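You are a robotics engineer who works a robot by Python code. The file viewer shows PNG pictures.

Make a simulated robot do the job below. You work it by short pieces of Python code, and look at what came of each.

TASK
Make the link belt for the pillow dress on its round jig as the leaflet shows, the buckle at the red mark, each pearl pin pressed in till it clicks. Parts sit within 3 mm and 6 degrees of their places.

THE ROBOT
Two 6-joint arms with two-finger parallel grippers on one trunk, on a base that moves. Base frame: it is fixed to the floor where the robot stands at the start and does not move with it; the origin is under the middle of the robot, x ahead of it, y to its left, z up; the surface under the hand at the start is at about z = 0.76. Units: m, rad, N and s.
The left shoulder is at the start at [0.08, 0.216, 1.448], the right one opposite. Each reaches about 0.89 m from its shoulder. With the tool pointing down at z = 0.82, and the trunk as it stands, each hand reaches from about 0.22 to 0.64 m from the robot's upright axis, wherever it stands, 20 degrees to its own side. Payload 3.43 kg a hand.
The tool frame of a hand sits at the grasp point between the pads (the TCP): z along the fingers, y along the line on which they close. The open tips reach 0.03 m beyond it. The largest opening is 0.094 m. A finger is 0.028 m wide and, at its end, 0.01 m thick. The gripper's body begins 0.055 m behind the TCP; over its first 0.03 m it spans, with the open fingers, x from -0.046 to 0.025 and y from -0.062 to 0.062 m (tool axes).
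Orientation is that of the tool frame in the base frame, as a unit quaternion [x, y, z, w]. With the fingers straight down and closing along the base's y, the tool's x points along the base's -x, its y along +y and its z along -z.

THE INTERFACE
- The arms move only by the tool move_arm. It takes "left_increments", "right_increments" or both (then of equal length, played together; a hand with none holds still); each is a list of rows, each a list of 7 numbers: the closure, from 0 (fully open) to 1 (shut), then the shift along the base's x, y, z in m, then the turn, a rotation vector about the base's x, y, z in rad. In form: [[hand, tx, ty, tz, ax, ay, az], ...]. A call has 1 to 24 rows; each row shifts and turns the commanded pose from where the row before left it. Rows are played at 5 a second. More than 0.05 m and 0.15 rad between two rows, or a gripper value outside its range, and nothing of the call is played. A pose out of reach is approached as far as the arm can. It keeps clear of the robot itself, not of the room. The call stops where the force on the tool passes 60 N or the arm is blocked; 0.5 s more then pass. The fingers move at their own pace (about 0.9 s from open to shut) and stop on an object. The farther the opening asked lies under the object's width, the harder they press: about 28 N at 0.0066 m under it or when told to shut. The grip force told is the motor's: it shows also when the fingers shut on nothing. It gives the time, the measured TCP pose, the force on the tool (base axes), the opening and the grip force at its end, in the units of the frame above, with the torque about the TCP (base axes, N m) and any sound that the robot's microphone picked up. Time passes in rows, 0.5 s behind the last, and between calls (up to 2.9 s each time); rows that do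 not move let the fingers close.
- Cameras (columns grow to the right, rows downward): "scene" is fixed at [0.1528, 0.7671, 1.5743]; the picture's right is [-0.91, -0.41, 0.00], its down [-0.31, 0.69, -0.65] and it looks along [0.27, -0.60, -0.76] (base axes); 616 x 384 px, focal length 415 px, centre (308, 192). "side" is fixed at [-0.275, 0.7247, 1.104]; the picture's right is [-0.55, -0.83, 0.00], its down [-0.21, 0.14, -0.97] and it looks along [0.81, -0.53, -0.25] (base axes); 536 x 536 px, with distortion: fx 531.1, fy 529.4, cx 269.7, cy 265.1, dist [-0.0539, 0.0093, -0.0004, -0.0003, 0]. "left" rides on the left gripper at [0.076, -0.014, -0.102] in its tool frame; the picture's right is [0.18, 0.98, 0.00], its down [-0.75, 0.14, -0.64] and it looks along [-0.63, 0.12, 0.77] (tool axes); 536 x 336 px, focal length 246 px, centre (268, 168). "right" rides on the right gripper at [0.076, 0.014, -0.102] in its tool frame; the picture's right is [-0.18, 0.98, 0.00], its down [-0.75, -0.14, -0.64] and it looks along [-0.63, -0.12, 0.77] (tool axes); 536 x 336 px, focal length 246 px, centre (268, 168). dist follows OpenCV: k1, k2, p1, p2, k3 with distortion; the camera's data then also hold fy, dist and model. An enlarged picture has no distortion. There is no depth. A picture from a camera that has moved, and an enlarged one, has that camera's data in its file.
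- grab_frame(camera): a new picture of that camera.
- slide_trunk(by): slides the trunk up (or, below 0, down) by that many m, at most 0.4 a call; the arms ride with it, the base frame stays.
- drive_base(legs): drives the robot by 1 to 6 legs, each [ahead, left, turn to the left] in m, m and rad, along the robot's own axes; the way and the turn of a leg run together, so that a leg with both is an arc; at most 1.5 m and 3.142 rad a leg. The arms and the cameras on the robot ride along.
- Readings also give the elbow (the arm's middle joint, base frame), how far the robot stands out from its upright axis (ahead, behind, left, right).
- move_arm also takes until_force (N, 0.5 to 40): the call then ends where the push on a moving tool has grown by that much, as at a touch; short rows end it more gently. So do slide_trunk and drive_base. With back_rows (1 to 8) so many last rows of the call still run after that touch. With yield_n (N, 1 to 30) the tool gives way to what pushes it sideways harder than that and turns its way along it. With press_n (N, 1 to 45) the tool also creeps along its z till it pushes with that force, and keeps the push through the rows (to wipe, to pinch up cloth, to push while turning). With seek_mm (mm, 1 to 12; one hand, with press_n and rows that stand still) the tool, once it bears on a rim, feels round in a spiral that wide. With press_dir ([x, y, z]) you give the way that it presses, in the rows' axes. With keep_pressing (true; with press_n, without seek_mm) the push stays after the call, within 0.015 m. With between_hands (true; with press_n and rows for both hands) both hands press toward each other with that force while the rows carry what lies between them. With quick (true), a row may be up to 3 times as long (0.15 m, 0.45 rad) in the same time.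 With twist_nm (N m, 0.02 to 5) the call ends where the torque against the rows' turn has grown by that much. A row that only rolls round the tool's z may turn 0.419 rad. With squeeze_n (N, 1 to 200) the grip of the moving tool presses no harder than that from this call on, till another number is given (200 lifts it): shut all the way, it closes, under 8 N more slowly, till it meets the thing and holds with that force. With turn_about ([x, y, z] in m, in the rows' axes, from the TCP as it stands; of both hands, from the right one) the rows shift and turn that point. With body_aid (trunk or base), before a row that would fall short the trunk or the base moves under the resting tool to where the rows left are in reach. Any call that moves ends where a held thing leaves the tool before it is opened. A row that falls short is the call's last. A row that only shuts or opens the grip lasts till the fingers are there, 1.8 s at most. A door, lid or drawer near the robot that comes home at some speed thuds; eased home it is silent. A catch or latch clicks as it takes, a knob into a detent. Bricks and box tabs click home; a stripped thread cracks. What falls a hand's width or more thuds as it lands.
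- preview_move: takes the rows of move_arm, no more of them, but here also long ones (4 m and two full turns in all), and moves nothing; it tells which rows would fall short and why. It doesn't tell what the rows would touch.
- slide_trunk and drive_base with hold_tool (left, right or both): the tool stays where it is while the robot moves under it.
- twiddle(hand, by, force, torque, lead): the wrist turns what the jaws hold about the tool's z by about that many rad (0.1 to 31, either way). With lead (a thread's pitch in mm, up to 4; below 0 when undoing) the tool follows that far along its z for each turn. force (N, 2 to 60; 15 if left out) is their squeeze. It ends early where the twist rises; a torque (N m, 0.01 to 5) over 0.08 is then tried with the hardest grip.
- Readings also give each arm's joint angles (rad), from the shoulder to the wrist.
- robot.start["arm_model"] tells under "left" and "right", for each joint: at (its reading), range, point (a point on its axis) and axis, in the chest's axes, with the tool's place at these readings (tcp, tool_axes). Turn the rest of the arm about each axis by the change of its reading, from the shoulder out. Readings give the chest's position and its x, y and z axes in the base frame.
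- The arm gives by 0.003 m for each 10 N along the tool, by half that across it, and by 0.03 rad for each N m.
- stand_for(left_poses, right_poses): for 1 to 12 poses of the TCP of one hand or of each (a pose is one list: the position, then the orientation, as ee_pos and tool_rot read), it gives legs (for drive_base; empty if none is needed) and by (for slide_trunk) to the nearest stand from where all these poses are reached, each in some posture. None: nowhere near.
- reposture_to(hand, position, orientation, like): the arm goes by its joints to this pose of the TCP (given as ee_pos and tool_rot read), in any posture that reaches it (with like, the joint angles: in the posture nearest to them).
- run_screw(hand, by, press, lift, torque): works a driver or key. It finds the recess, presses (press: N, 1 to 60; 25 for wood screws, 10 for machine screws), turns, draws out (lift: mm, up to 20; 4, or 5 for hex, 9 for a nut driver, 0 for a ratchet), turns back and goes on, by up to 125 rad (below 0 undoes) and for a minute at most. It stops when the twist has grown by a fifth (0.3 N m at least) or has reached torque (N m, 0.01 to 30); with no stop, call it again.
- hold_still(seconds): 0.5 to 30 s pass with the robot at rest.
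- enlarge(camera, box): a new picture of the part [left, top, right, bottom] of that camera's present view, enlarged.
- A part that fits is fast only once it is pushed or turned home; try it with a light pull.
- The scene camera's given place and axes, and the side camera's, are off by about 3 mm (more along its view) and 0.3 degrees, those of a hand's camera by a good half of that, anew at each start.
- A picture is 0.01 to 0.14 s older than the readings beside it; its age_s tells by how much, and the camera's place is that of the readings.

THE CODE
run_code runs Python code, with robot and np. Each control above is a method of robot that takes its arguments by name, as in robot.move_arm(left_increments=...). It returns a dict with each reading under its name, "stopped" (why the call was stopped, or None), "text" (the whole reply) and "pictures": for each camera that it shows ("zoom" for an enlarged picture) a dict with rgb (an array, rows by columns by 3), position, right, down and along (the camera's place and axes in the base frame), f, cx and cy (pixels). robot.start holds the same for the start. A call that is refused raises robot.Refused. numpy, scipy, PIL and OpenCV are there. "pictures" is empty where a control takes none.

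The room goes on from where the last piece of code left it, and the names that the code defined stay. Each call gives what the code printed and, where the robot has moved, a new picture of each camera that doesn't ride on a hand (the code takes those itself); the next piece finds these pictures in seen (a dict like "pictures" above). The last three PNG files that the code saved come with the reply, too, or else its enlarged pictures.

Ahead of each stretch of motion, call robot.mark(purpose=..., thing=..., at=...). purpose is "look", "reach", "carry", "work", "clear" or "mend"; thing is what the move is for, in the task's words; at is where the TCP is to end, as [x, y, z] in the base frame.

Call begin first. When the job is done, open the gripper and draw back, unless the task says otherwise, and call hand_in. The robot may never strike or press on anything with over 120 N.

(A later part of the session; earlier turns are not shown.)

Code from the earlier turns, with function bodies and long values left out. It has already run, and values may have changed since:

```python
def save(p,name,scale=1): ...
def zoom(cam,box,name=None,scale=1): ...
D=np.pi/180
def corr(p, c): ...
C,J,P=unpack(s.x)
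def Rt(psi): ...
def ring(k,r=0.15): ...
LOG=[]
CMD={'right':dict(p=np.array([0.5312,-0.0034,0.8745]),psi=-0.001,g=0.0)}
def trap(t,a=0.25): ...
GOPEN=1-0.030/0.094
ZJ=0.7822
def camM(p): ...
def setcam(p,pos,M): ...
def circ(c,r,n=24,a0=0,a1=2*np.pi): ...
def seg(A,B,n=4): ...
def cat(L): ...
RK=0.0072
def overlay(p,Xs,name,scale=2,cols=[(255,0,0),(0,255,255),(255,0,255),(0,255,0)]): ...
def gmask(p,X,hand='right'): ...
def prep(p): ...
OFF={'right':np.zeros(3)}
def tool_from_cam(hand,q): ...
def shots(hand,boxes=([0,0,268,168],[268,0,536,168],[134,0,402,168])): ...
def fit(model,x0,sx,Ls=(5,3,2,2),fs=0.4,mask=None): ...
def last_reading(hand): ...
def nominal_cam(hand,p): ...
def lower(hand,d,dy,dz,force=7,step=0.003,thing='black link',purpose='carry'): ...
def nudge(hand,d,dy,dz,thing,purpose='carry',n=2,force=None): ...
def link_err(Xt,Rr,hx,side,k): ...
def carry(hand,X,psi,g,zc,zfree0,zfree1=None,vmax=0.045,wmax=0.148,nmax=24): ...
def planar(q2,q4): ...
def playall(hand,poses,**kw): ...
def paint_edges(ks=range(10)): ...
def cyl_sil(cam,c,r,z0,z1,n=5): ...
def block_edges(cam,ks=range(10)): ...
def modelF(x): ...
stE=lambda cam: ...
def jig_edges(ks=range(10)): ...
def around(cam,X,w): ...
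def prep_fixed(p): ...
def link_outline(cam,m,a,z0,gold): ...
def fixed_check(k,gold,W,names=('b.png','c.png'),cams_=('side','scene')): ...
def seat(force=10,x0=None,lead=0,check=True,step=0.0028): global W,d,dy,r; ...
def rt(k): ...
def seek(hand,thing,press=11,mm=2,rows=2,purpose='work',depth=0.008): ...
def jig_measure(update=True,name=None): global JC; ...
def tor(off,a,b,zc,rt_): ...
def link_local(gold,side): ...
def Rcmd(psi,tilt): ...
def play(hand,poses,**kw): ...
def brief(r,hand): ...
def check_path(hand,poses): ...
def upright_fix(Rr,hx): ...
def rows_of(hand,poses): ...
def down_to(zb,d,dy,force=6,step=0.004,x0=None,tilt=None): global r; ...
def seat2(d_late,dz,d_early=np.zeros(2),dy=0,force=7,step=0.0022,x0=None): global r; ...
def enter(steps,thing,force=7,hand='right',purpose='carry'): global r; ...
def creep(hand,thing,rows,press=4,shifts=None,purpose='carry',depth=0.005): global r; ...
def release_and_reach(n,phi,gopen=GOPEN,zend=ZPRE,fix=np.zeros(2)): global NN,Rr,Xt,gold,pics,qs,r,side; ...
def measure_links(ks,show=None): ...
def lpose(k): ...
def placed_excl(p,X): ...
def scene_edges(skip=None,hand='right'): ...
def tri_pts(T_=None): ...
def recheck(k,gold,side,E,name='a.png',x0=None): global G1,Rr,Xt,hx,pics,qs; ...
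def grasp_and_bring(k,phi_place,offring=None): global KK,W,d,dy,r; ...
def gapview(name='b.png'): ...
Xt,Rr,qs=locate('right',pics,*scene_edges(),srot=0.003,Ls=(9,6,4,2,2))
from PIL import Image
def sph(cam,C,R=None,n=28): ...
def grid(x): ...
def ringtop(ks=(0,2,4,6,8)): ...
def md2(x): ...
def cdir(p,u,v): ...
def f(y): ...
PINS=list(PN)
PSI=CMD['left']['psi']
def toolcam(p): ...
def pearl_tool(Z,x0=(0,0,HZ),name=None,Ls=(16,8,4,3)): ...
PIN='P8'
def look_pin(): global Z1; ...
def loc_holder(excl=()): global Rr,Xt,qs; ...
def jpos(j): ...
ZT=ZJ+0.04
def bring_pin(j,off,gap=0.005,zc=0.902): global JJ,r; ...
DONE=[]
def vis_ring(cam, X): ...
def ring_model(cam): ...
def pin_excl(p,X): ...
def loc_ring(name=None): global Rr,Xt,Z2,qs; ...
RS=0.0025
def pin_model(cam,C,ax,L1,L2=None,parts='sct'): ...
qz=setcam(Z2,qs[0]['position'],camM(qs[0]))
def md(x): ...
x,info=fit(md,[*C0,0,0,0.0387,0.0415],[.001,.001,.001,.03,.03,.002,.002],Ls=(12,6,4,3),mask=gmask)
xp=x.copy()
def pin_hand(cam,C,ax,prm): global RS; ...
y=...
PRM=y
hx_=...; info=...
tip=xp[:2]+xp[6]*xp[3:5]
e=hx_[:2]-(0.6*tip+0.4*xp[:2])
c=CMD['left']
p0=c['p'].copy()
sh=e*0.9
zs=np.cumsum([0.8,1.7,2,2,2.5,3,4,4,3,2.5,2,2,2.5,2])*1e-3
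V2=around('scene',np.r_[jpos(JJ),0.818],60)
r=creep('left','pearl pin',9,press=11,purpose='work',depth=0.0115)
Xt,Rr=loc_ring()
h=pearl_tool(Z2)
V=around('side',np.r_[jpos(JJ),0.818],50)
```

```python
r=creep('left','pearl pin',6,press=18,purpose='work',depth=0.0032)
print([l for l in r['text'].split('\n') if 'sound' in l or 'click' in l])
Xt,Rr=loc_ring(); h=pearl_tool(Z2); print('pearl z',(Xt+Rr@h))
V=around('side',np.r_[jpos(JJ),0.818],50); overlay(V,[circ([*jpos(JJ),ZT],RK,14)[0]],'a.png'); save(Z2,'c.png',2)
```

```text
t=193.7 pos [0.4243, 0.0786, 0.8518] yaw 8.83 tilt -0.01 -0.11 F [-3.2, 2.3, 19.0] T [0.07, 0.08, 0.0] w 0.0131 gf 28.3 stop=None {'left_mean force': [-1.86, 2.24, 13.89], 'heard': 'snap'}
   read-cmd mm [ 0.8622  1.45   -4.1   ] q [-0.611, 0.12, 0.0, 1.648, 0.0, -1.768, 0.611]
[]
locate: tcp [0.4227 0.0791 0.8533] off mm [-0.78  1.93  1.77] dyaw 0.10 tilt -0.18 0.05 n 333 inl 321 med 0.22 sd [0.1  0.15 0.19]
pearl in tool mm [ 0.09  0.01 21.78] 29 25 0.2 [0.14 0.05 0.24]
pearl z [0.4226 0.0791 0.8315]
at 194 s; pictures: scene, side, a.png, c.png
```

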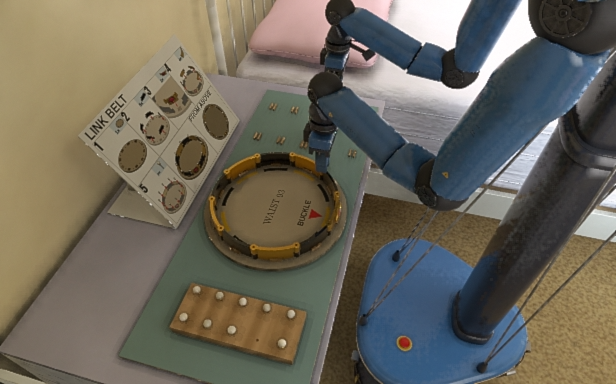

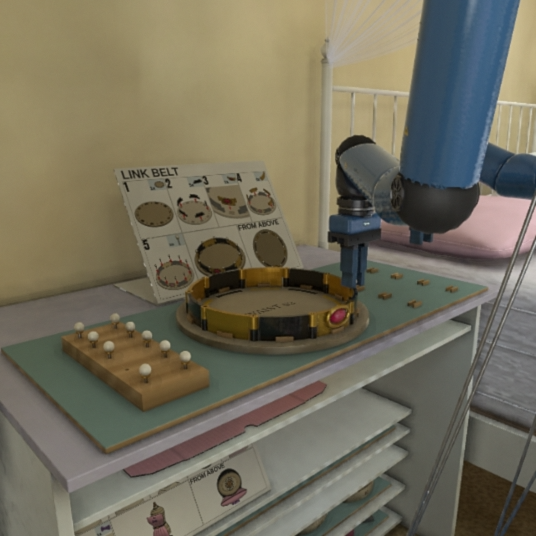

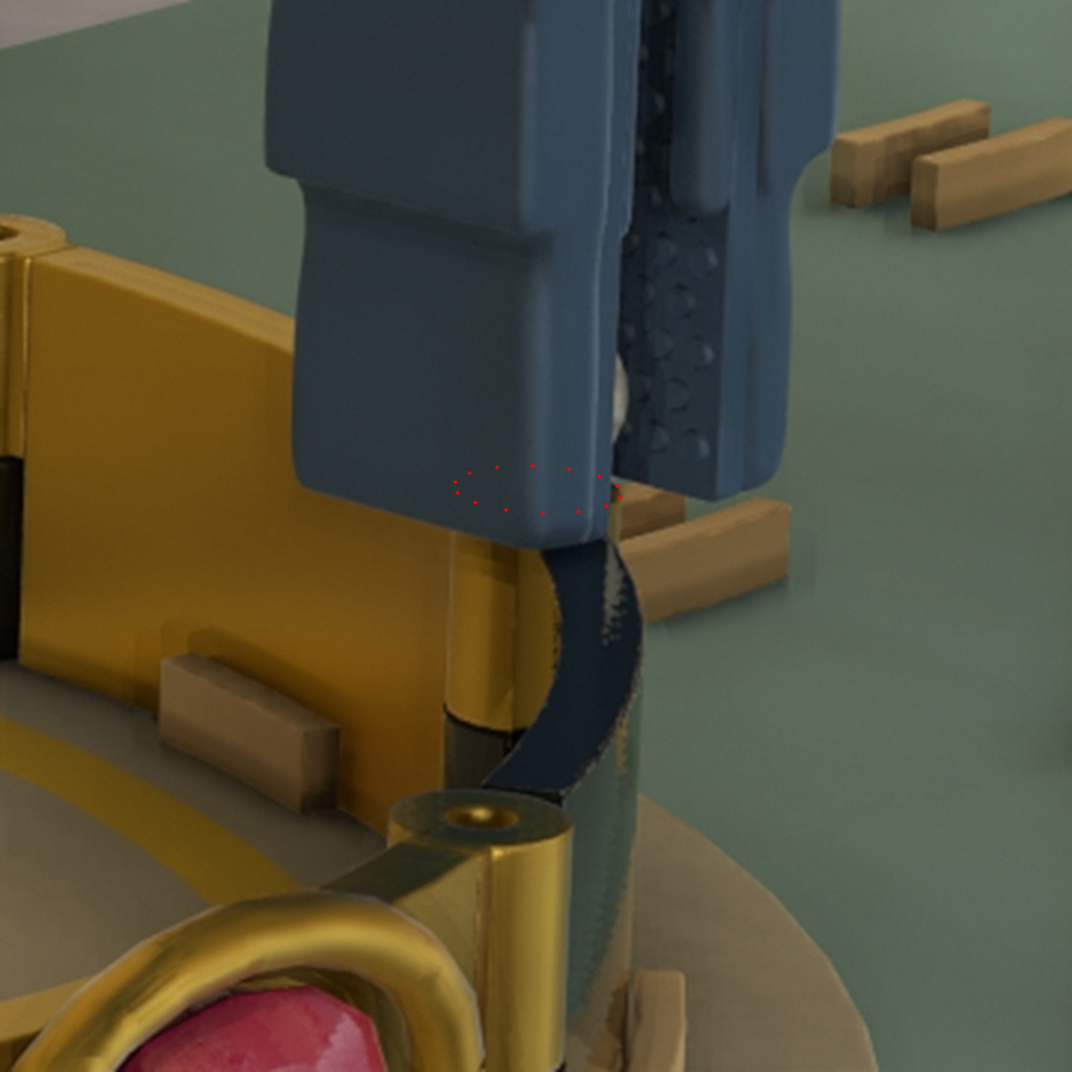

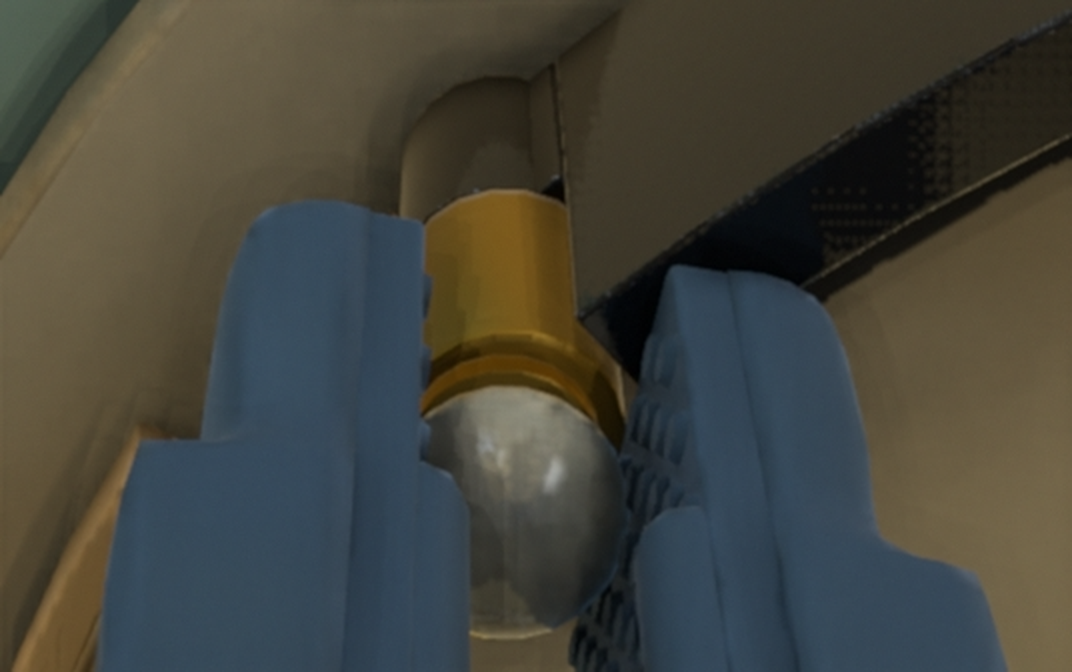

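```python
HZ=0.0238
def next_pin(pin,gopen=GOPEN,off=None):
    global r,PIN,Xt,Rr
    c=CMD['left']
    robot.mark(purpose='clear',thing='pearl pin',at=list(map(float,c['p']+[0,0,0.025])))
    r=play('left',[(c['p'].copy(),PSI,gopen)]); DONE.append(JJ)
    c['p'][2]=r['left_ee_pos'][2]+0.0005
    PIN=pin; OFF['left']=np.array(off); tgt=P[pin]+[0,0,HZ]-OFF['left']; p0=c['p'].copy()
    dist=np.linalg.norm((tgt-p0)[:2]); n=int(np.ceil(dist/0.047/0.75)); zc=0.882
    poses=[(p0+[0,0,0.007],PSI,gopen),(p0+[0,0,0.019],PSI,gopen)]
    for i in range(1,n+1):
        z=zc if i<n-1 else (0.876 if i==n-1 else 0.863)
        poses.append((np.r_[p0[:2]+(tgt-p0)[:2]*trap(i/n),z],PSI,GOPEN if i>1 else gopen))
    poses+=[(np.r_[tgt[:2],z],PSI,GOPEN) for z in (0.848,tgt[2]+0.004,tgt[2])]
    robot.mark(purpose='reach',thing='pearl pin',at=list(map(float,tgt)))
    r=playall('left',poses)
    OFF['left']=np.array(r['left_ee_pos'])-c['p']+[-0.0015,0.001,0.0006]
    h=pearl_tool(look_pin(),name='a.png')
    return h
h=next_pin('P7',off=[-0.0008,0.0024,-0.001])
Xt,Rr=loc_holder(); print('pearl in tool by locate',Rr.T@(P[PIN]-Xt)*1000)
def seat_check(j,name=None,cams_=('side','scene')):
    C=np.r_[jpos(j),0.831]; Vs=[around(c_,C,45 if c_=='side' else 60) for c_ in cams_]
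    x,info=fit(lambda x:[(p,*sph(p['position'],x)) for p in Vs],C,[.001]*3,Ls=(8,5,3,2),mask=gmask)
    print('joint',j,'pearl',x,'rel. ring mm',np.round((x[:2]-ring(j))*1000,2),info['n'],info['inl'])
    if name: overlay(Vs[0],[sph(Vs[0]['position'],x)[0]],name)
    return x
xs=seat_check(1.5,'b.png')
```

```text
t=195.8 pos [0.4254, 0.0781, 0.8525] yaw 8.83 tilt 0.46 -0.04 F [1.1, -0.2, 0.1] T [0.01, 0.03, 0.04] w 0.0303 gf 0.4 stop=None {'left_mean force': [-0.47, 0.2, 0.17]}
   read-cmd mm [1.9622 0.95   1.    ] q [-0.611, 0.12, 0.0, 1.648, 0.002, -1.775, 0.611]
t=199.7 pos [0.4196, 0.5351, 0.8268] yaw 8.72 tilt -0.11 0.12 F [-0.4, 0.4, 0.4] T [-0.03, 0.03, -0.02] w 0.0303 gf 0.0 stop=None 
   read-cmd mm [ 0.4031  1.5516 -7.5517] q [0.518, 0.264, 0.0, 1.375, -0.002, -1.637, -0.518]
pearl in tool mm [ 0.63  0.83 16.57] 48 46 0.16 [0.08 0.02 0.13]
holder locate: tcp [0.4189 0.5351 0.8264] off [-0.31  1.59 -7.97] [ 8.81 -0.13  0.09] 215 207 0.15
pearl in tool by locate [ 0.4064  0.8511 16.8335]
joint 1.5 pearl [0.4233 0.0787 0.8306] rel. ring mm [ 0.71 -0.47] 56 53
at 200 s; pictures: scene, side, a.png, b.png
```

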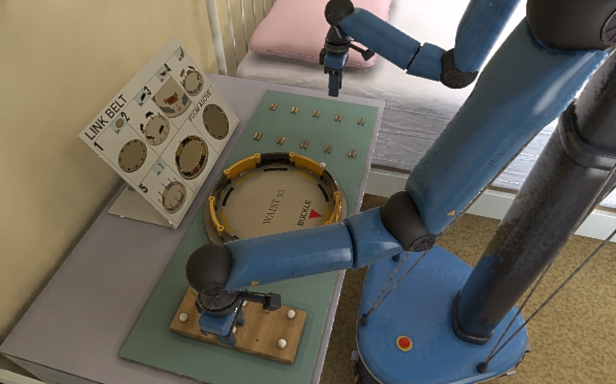

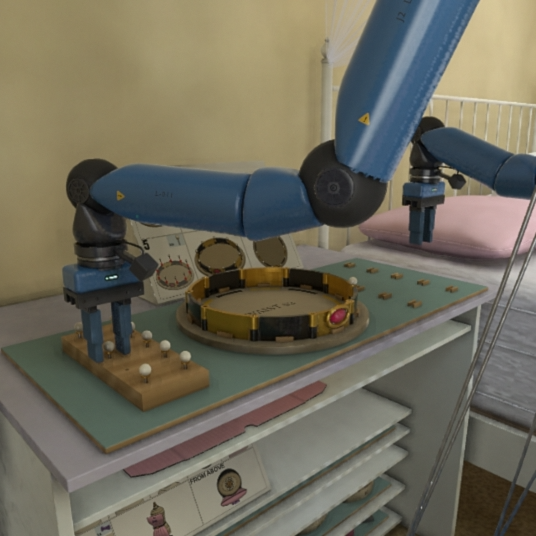

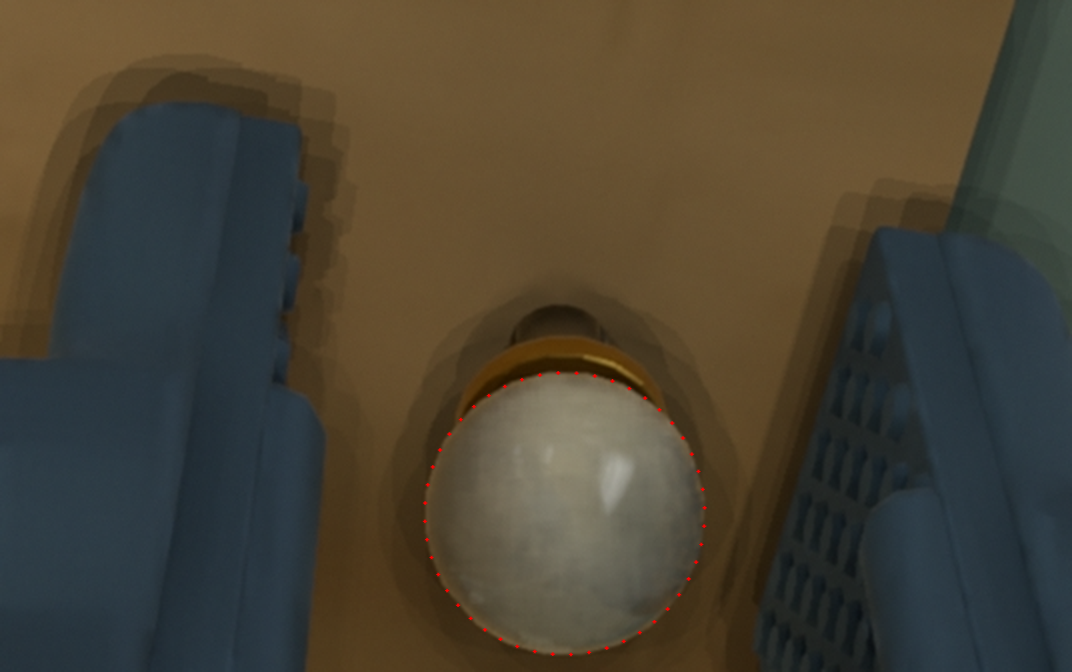

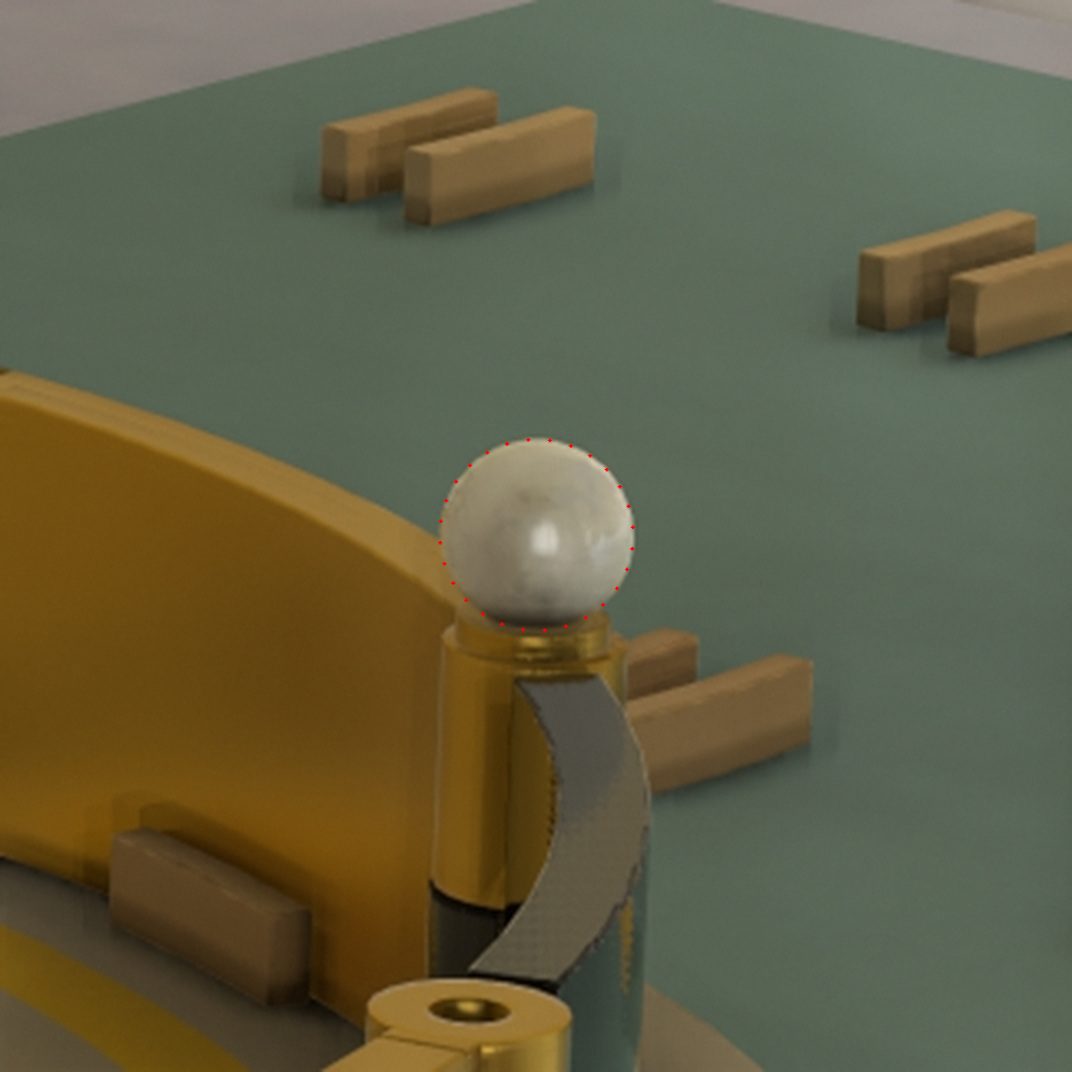

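```python
SEAT={1.5:xs}
def grasp_pin(h):
    global r
    c=CMD['left']; Rn=Rt(PSI); dv=Rn@((h-[0,0,HZ])*[0.8,0.85,1]); p0=c['p'].copy(); tgt=p0+dv; print('shift',np.round(dv*1000,2))
    robot.mark(purpose='reach',thing='pearl pin',at=list(map(float,tgt)))
    pre=[(p0+dv*0.7,PSI,GOPEN+0.04),(tgt,PSI,GOPEN+0.08)] if np.linalg.norm(dv)>0.003 else [(tgt,PSI,GOPEN+0.06)]
    r=play('left',pre+[(tgt,PSI,1.0)]); assert 0.012<r['left_gripper_width']<0.0145 and not r['stopped']
    PINS.remove(PIN)
    h2=pearl_tool(look_pin(),x0=(0,0,HZ)); Xt,Rr=loc_holder(); hp=Rr.T@(P[PIN]-Xt); print('holder place in tool',np.round(hp*1000,2))
    OFF['left']=Xt-c['p']
    return hp[2]
def pin_err(hz,name='a.png',fixed=True):
    global Xt,Rr,xp,hole,qz
    Xt,Rr=loc_ring(); qz=setcam(Z2,qs[0]['position'],camM(qs[0])); C0=Xt+Rr@[0,0,hz]
    xp,info=fit(lambda x:[(qz,*pin_hand(qz['position'],x[:3],[x[3],x[4],-1],PRM))],[*C0,0,0],[.001,.0005,.0002,.03,.03],Ls=(12,6,4,3),mask=gmask)
    hole,i2=fit(lambda y:[(qz,*cat([circ([y[0],y[1],ZT],RK,48),circ([y[0],y[1],ZT],0.0029,24)]))],jpos(JJ),[.001,.001],Ls=(12,7,4,3,2),mask=lambda p,X:gmask(p,X)&~pin_excl(p,X))
    tip=xp[:3]+0.0414*np.array([xp[3],xp[4],-1])
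    print('pearl in tool',np.round(Rr.T@(xp[:3]-Xt)*1000,2),'lean deg',np.round(xp[3:5]/D,2),info['n'],info['inl'],'| hole-map',np.round((hole-jpos(JJ))*1000,2),i2['n'],i2['inl'])
    print('hole-tip mm',np.round((hole-tip[:2])*1000,2),'hole-pearl',np.round((hole-xp[:2])*1000,2),'gap %.1f'%((tip[2]-ZT)*1000))
    overlay(qz,[pin_hand(qz['position'],xp[:3],[xp[3],xp[4],-1],PRM)[0],cat([circ([*hole,ZT],0.0029,20),circ([*hole,ZT],RK,30)])[0]],name)
    if fixed:
        Vs=[around('side',np.r_[jpos(JJ),0.835],45),around('scene',np.r_[jpos(JJ),0.83],56)]; ims=[]
        for p in Vs:
            overlay(p,[pin_model(p['position'],xp[:3],[xp[3],xp[4],-1],PRM[1],0.0414,'t')[0],circ([*hole,ZT],0.0029,12)[0]],'/tmp/t.png'); im=Image.open('/tmp/t.png'); w_,h_=im.size; ims.append(im.crop((w_//2-220,h_//2-320,w_//2+220,h_//2+320)))
        O=Image.new('RGB',(880,640)); O.paste(ims[0],(0,0)); O.paste(ims[1],(440,0)); O.save('b.png')
    OFF['left']=Xt-CMD['left']['p']
    return hole-(0.65*tip[:2]+0.35*xp[:2]),tip[2]-ZT
hz=grasp_pin(np.array([0.0005,0.00085,0.0168]))
r=bring_pin(2.5,OFF['left']+[-0.0002,0.0,0.0007])
e,gap=pin_err(hz)
```

```text
shift [-0.51  0.65  7.  ]
t=200.8 pos [0.4191, 0.5352, 0.8334] yaw 8.72 tilt -0.11 0.12 F [-0.6, -0.3, 0.6] T [0.0, 0.04, 0.01] w 0.0135 gf 27.2 stop=None 
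   read-cmd mm [ 0.4093  0.9991 -7.9517] q [0.522, 0.264, 0.0, 1.4, -0.002, -1.66, -0.522]
pearl in tool mm [ 0.03 -0.02 23.81] 30 25 0.3 [0.14 0.05 0.23]
holder locate: tcp [0.4184 0.536  0.8337] off [-0.32  1.84 -7.63] [ 8.84 -0.15  0.12] 146 141 0.13
holder place in tool [ 0.06 -0.14 24.17]
t=204.9 pos [0.5144, 0.0653, 0.8924] yaw 8.72 tilt -0.11 0.12 F [-0.1, 0.5, -0.8] T [-0.03, 0.01, -0.01] w 0.0135 gf 28.4 stop=None 
   read-cmd mm [-0.1285  1.4447 -6.9813] q [-0.555, 0.375, 0.0, 1.415, -0.003, -1.791, 0.553]
locate: tcp [0.5126 0.066  0.8927] off mm [-1.94  2.14 -6.66] dyaw -0.14 tilt -0.13 -0.02 n 437 inl 355 med 0.34 sd [0.19 0.31 0.34]
pearl in tool [-0.11  0.04 24.  ] lean deg [-0.21 -0.5 ] 75 62 | hole-map [0.53 0.03] 37 31
hole-tip mm [1.94 0.05] hole-pearl [ 1.79 -0.31] gap 5.2
at 205 s; pictures: scene, side, a.png, t.png, b.png
```

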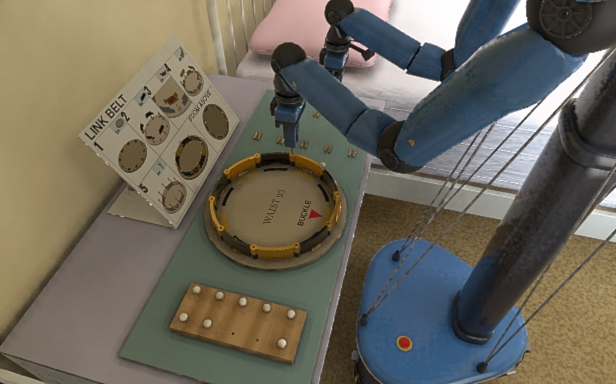

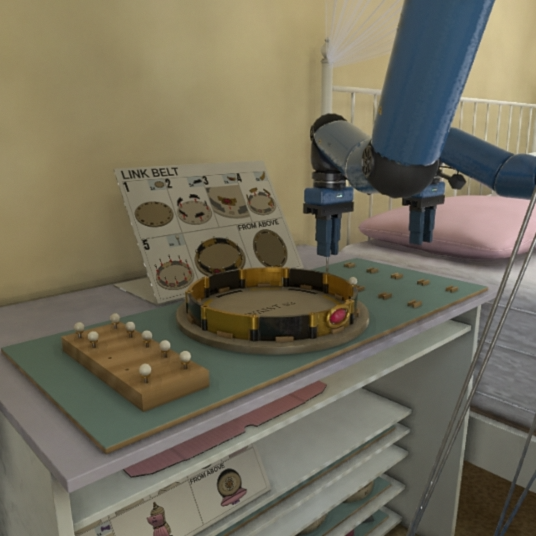

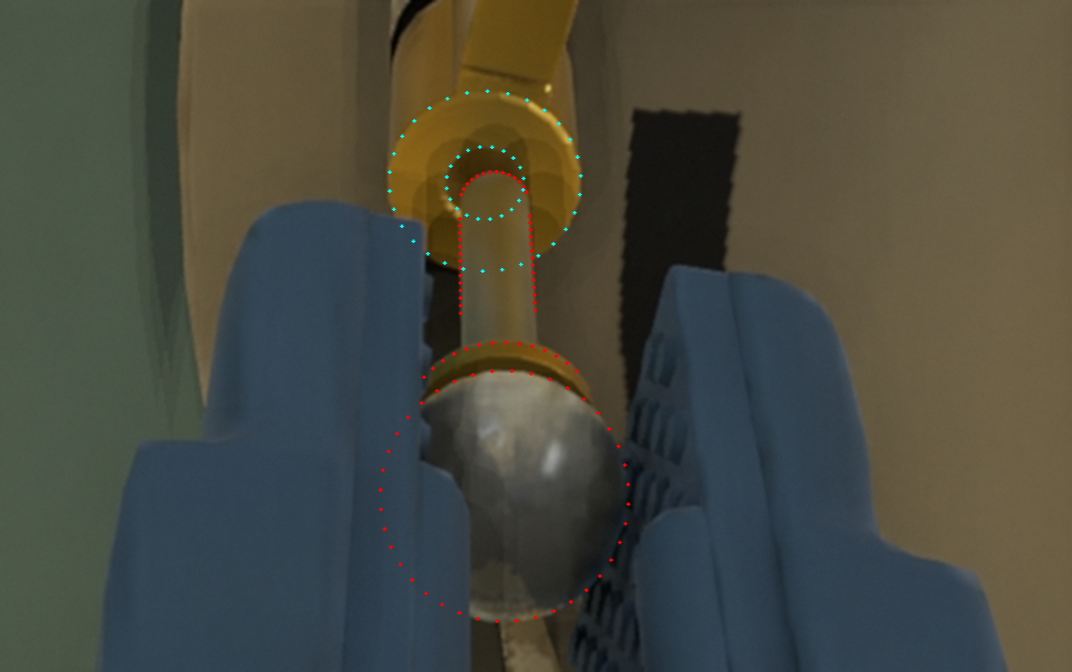

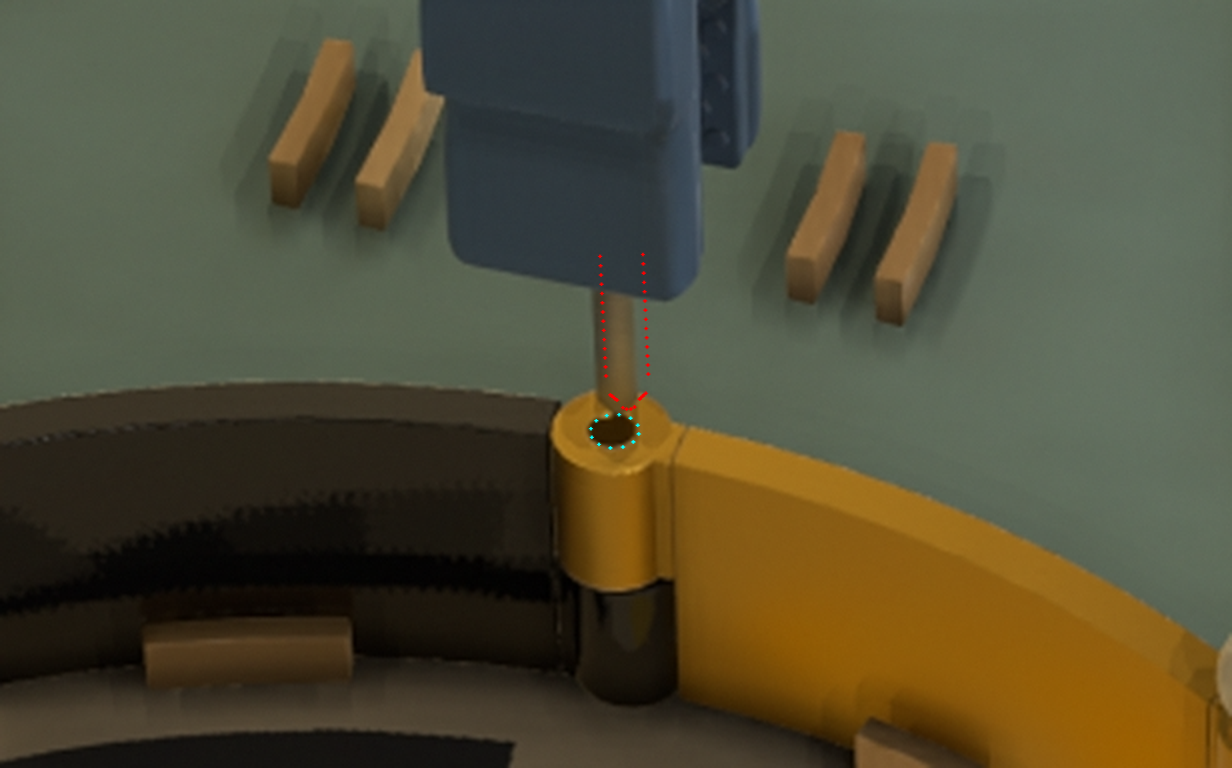

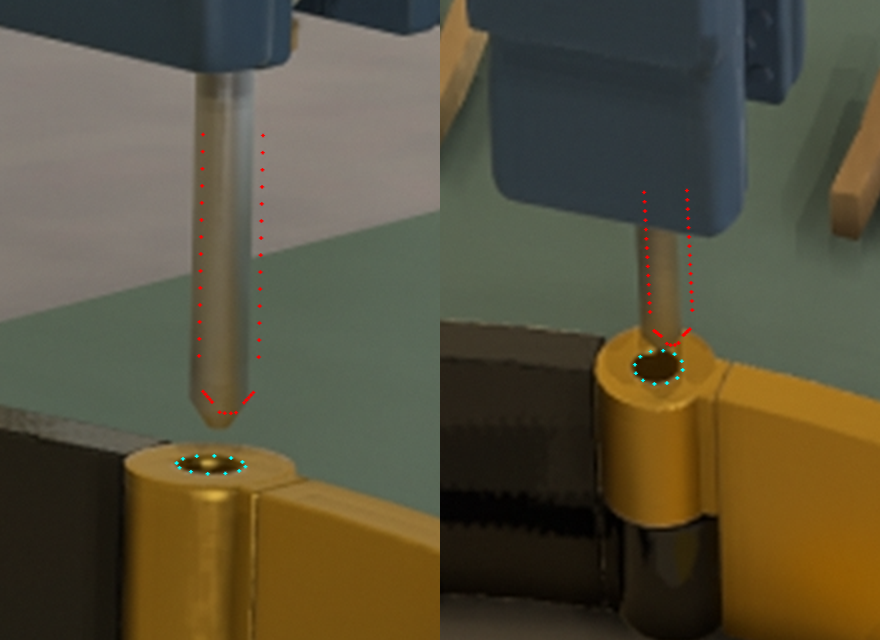

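```python
def knuckle(y,full=True): return cat([circ([y[0],y[1],ZT],RK,40),circ([y[0],y[1],ZT],0.0029,20)])
def shaft_excl(p,X,C,ax):
    u=X-p['position']; u/=np.linalg.norm(u,axis=1)[:,None]; m=np.zeros(len(X),bool)
    for zz in np.arange(0.012,0.041,0.002): m|=np.linalg.norm(np.cross(u,C+ax*zz-p['position']),axis=1)<0.0034
    return m
def pin_fit(hz,cams_=('side','scene'),szp=0.0003):
    global xp,hole,Xt,Rr,qz,Z2,JF
    ps=shots('left',boxes=([0,0,268,168],[268,0,536,168],[134,0,402,168],[268,80,536,248],[0,80,268,248]))[:5]
    Z2=zoom('left',[222,84,328,150.4]); Z2['hand']='left'; prep(Z2)
    OFF['left']=np.array(LOG[-1]['left_ee_pos'])-CMD['left']['p']+[-0.0012,0.0008,0.0002]
    base=[nominal_cam('left',p) for p in ps+[Z2]]; cam=base[0]['position']
    X,T=cat([paint_edges()]+[seg(tri_pts()[i],tri_pts()[(i+1)%3],12) for i in range(3)]); v=vis_ring(cam,X)
    for j in DONE:
        C=np.r_[jpos(j),ZT+0.0085]; u=X-cam; u/=np.linalg.norm(u,axis=1)[:,None]; v&=np.linalg.norm(np.cross(u,C-cam),axis=1)>0.010
    X,T=X[v],T[v]
    Vs=[around(c_,np.r_[jpos(JJ),0.835 if c_=='side' else 0.83],45 if c_=='side' else 56) for c_ in cams_]
    def parts(x):
        q=corr(base[-1],x[:6]); X_,R_=tool_from_cam('left',q); C=X_+R_@x[6:9]; return q,X_,R_,C,np.array([x[9],x[10],-1.0])
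    kinds=[]
    def md(x):
        q,X_,R_,C,ax=parts(x); out=[(corr(b,x[:6]),X,T) for b in base[:5]]
        out+=[(q,*pin_hand(q['position'],C,ax,PRM)),(q,*knuckle(x[11:13]))]
        for p in Vs: out+=[(p,*pin_model(p['position'],C,ax,0.0384,0.0414,'t' if p['cam']=='side' else 'ht')),(p,*knuckle(x[11:13]))]
        state['C'],state['ax']=C,ax
        return out
    state={}
    def mk(p,X_):
        m=gmask(p,X_)
        if abs(X_[:,2]-ZT).max()<1e-6 or abs(X_[:,2]-ZJ).max()<1e-6: m&=~(pin_excl(p,X_) if p.get('hand')=='left' else shaft_excl(p,X_,state['C'],state['ax']))
        return m
    x,info=fit(md,[0]*6+[0,0,hz,0,0,*jpos(JJ)],[.0015]*3+[.002]*3+[.001,.0003,szp,.03,.03,.001,.001],Ls=(14,9,6,4,3,2),mask=mk); JF=x
    qz,Xt,Rr,C,ax=parts(x); xp=np.r_[C,ax[:2]]; hole=x[11:13]; tip=C+0.0414*ax
    print('tcp',Xt,'-read',np.round((Xt-LOG[-1]['left_ee_pos'])*1000,2),'pearl in tool',np.round(x[6:9]*1000,2),'lean',np.round(ax[:2]/D,2),'hole-map',np.round((hole-jpos(JJ))*1000,2),info['n'],info['inl'],round(info['med'],2))
    print('hole-tip mm',np.round((hole-tip[:2])*1000,2),'hole-pearl',np.round((hole-C[:2])*1000,2),'gap %.1f'%((tip[2]-ZT)*1000))
    m_=md(x); ims=[]
    for i in range(5,len(m_),2):
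        overlay(m_[i][0],[m_[i][1],m_[i+1][1]],'/tmp/t.bmp'); im=Image.open('/tmp/t.bmp'); w_,h_=im.size; ims.append(im.crop((w_//2-220,h_//2-320,w_//2+200,h_//2+320)))
    O=Image.new('RGB',(420*len(ims),640)); [O.paste(im,(420*i,0)) for i,im in enumerate(ims)]; O.save('a.png')
    OFF['left']=Xt-CMD['left']['p']
    return hole-(0.65*tip[:2]+0.35*C[:2]),tip[2]-ZT
e,gap=pin_fit(hz,szp=0.001); pearl_tool(Z2,x0=(0,0,HZ))
e,gap=pin_fit(hz)
```

```text
tcp [0.5137 0.0657 0.8912] -read [-0.74  0.36 -1.19] pearl in tool [-0.38  0.07 24.48] lean [-0.35 -0.21] hole-map [ 0.94 -0.15] 559 472 0.27
hole-tip mm [ 1.15 -0.2 ] hole-pearl [ 0.9  -0.35] gap 3.2
pearl in tool mm [-0.07 -0.03 23.87] 30 23 0.27 [0.16 0.05 0.29]
tcp [0.5137 0.0656 0.8911] -read [-0.7   0.35 -1.29] pearl in tool [-0.35  0.07 24.42] lean [-0.34 -0.19] hole-map [ 0.94 -0.16] 555 471 0.27
hole-tip mm [ 1.14 -0.2 ] hole-pearl [ 0.89 -0.34] gap 3.1
at 205 s; pictures: a.png
```

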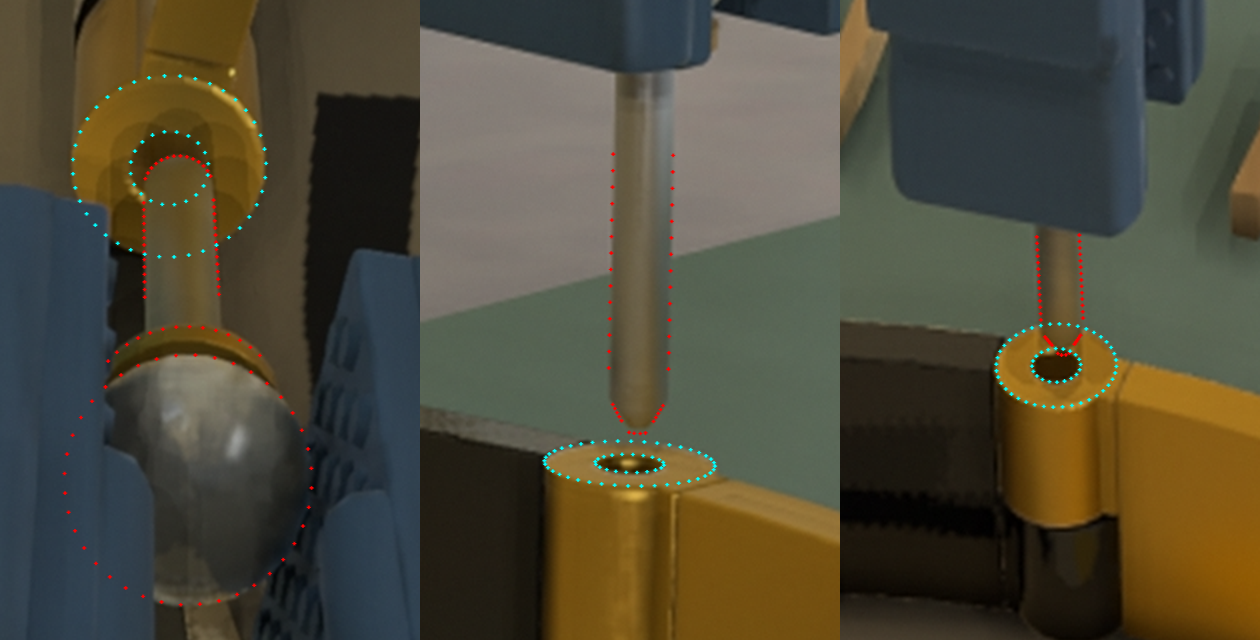

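```python
def insert(e,gap,e2=None,depth=0.0185):
    global r
    c=CMD['left']; p0=c['p'].copy(); e=np.array(e,float); e2=e if e2 is None else np.array(e2,float)
    tot=gap+depth; w=np.array([0.5,1.3,1.9,2.3,3.2,4.2,4.4,3.6,1.9]); zs=np.cumsum(w)/w.sum()*tot
    robot.mark(purpose='work',thing='pearl pin',at=list(map(float,p0+OFF['left']+np.r_[e2,-gap-0.033])))
    r=play('left',[(p0+np.r_[e+(e2-e)*np.clip((i-4)/3,0,1),-z],PSI,1.0) for i,z in enumerate(zs)],until_force=6)
    if r['stopped']: c['p'][2]=r['left_ee_pos'][2]+0.0005
    return r
def press_home(rows=12,press=18):
    global r
    c=CMD['left']; r=play('left',[(c['p'].copy(),PSI,1.0)]*rows,press_n=press)
    c['p'][2]=r['left_ee_pos'][2]-0.00032*r['left_wrist_force'][2]; print('heard',r.get('heard'),'z',r['left_ee_pos'][2])
    return r
r=insert([0.0005,-0.0002],0.0036,[0.0001,-0.0002])
if not r['stopped']: r=press_home()
V=around('side',np.r_[jpos(JJ),0.818],50); overlay(V,[circ([*hole,ZT],RK,14)[0]],'a.png'); Z2=zoom('left',[222,84,328,150.4],'b.png',2)
```

```text
t=207.0 pos [0.5161, 0.0637, 0.8706] yaw 8.72 tilt -0.11 0.12 F [-0.3, -0.1, 1.5] T [-0.06, -0.03, 0.05] w 0.0135 gf 28.1 stop=None 
   read-cmd mm [ 1.4715  0.0447 -6.6813] q [-0.555, 0.374, 0.0, 1.353, -0.002, -1.726, 0.555]
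t=209.6 pos [0.5157, 0.0645, 0.8546] yaw 8.95 tilt -0.34 0.03 F [-2.2, 0.0, 17.2] T [0.04, 0.08, -0.02] w 0.0135 gf 27.7 stop=None {'left_mean force': [-1.19, 0.27, 10.25], 'heard': 'snap'}
   read-cmd mm [  1.0715   0.8447 -22.6813] q [-0.553, 0.374, 0.0, 1.299, -0.002, -1.669, 0.553]
heard snap z 0.8546
at 210 s; pictures: scene, side, a.png, b.png
```

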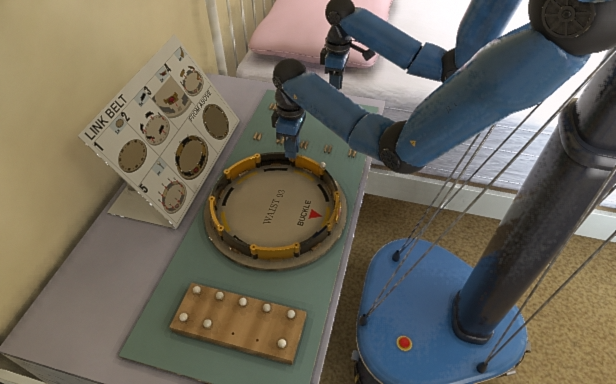

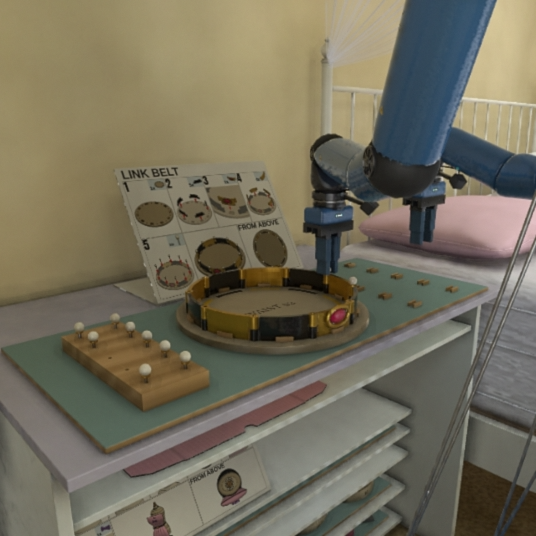

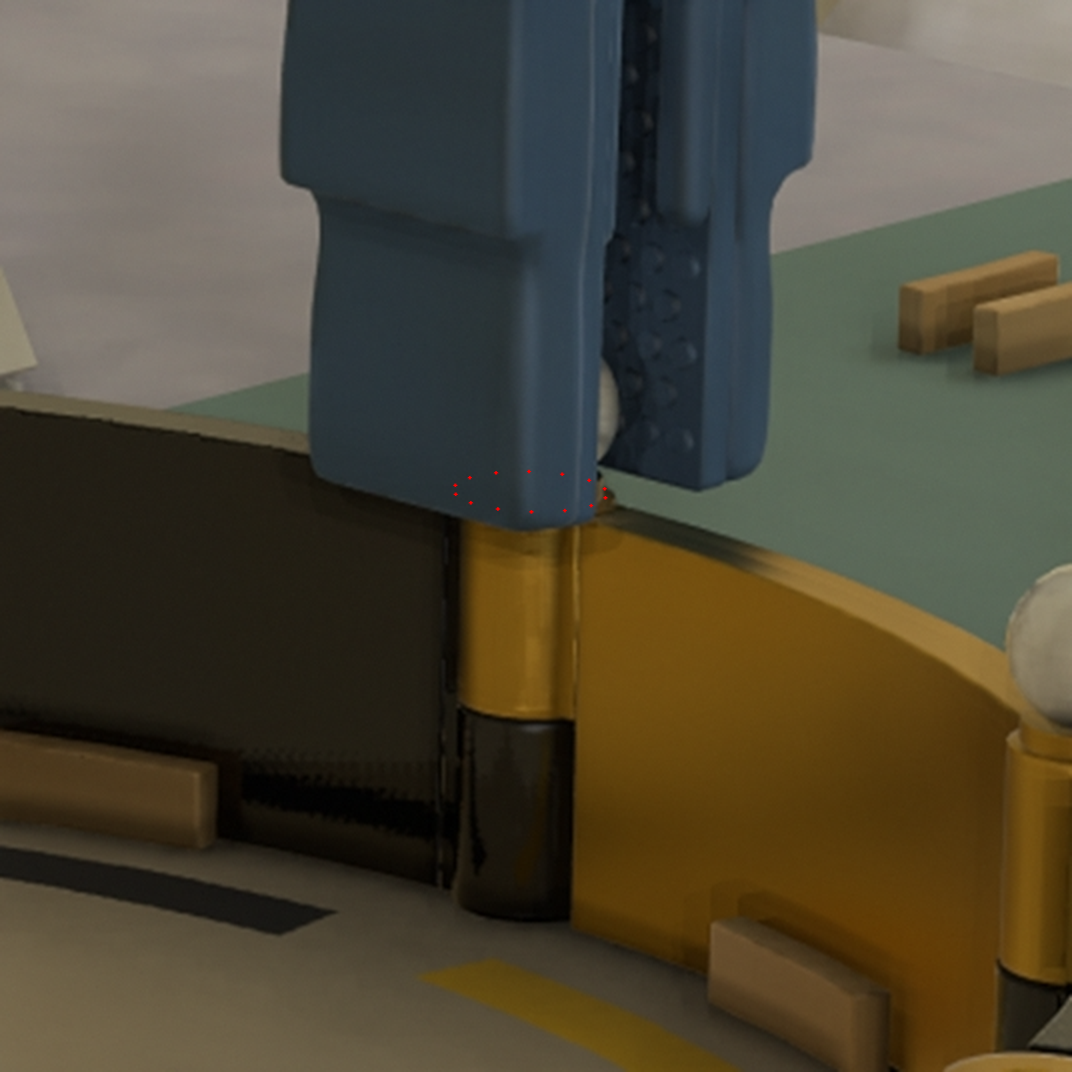

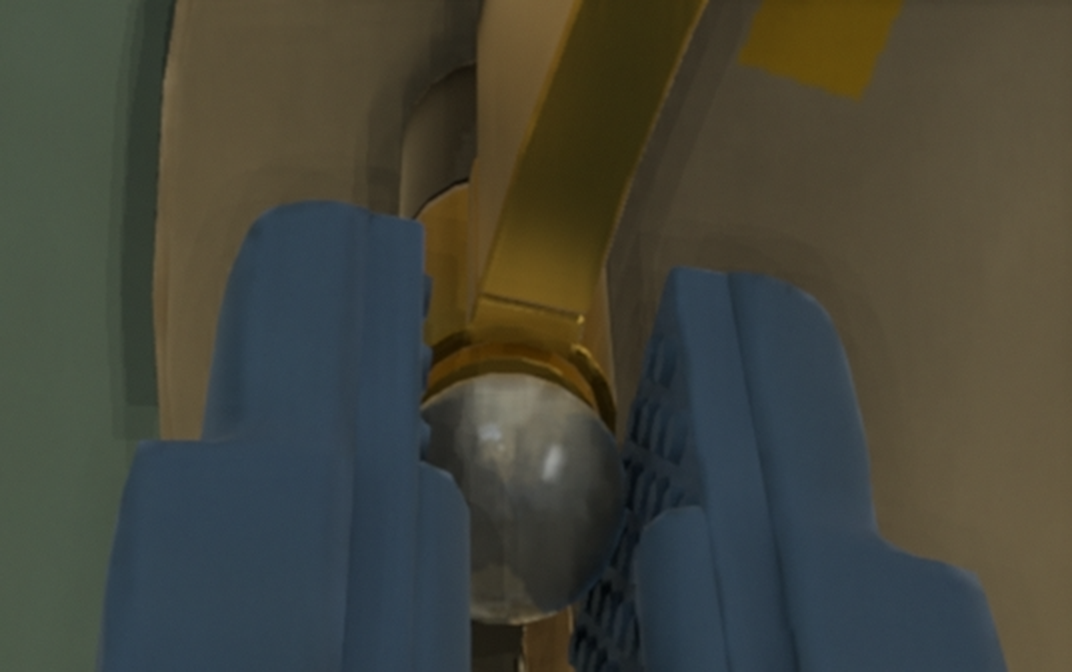

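```python
def next_pin(pin,gopen=GOPEN,off=None):
    global r,PIN,Xt,Rr
    c=CMD['left']
    robot.mark(purpose='clear',thing='pearl pin',at=list(map(float,c['p']+[0,0,0.03])))
    r=play('left',[(c['p'].copy(),PSI,gopen)]); DONE.append(JJ)
    PIN=pin; OFF['left']=np.array(off); tgt=P[pin]+[0,0,HZ]-OFF['left']; p0=c['p'].copy()
    dist=np.linalg.norm((tgt-p0)[:2]); n=max(5,int(np.ceil(dist/0.047/0.75))); zc=0.884
    poses=[(p0+[0,0,0.013],PSI,gopen),(p0+[0,0,0.027],PSI,gopen)]
    for i in range(1,n+1):
        z=zc if i<n-1 else (0.877 if i==n-1 else 0.864)
        poses.append((np.r_[p0[:2]+(tgt-p0)[:2]*trap(i/n),z],PSI,GOPEN if i>1 else gopen))
    poses+=[(np.r_[tgt[:2],z],PSI,GOPEN) for z in (0.849,tgt[2]+0.004,tgt[2])]
    robot.mark(purpose='reach',thing='pearl pin',at=list(map(float,tgt)))
    r=playall('left',poses)
    OFF['left']=np.array(r['left_ee_pos'])-c['p']+[-0.001,0.0005,0.0]
    h=pearl_tool(look_pin(),name='a.png')
    return h+[-0.0002,0,0.0003]
h=next_pin('P6',off=[-0.0002,0.0014,-0.001])
SEAT[2.5]=seat_check(2.5,'b.png'); seat_check(1.5)
measure_links([3,4],show=None)
V=around('scene',np.r_[ring(3.5),0.81],70); save(V,'c.png',2)
```

```text
t=211.3 pos [0.5171, 0.0647, 0.8538] yaw 8.95 tilt -0.34 0.03 F [-0.4, -0.5, -1.3] T [-0.03, 0.02, 0.0] w 0.0302 gf 0.1 stop=None {'left_mean force': [-0.03, -0.11, 0.55]}
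   read-cmd mm [2.4715 1.0447 4.704 ] q [-0.555, 0.37, 0.0, 1.307, -0.003, -1.672, 0.555]
t=215.4 pos [0.4682, 0.5446, 0.8325] yaw 8.83 tilt 0.22 -0.13 F [-0.5, 0.3, 0.2] T [-0.02, -0.01, -0.01] w 0.0302 gf 0.2 stop=None 
   read-cmd mm [ 0.2296  2.1618 -1.8517] q [0.473, 0.408, 0.0, 1.178, 0.0, -1.59, -0.473]
pearl in tool mm [ 0.75 -0.83 21.76] 48 47 0.13 [0.08 0.02 0.12]
joint 2.5 pearl [0.5149 0.0654 0.8306] rel. ring mm [0.73 0.45] 55 50
joint 1.5 pearl [0.4231 0.0792 0.8306] rel. ring mm [0.52 0.03] 55 52
3 fixed cams: radial -0.52 tang 0.03 z 0.7823 yaw 0.14 224 145 0.51 [0.08 0.05 0.04 1.08]
4 fixed cams: radial -0.17 tang -0.24 z 0.7822 yaw -0.30 306 252 0.25 [0.04 0.03 0.02 0.66]
at 215 s; pictures: scene, side, a.png, b.png, c.png
```

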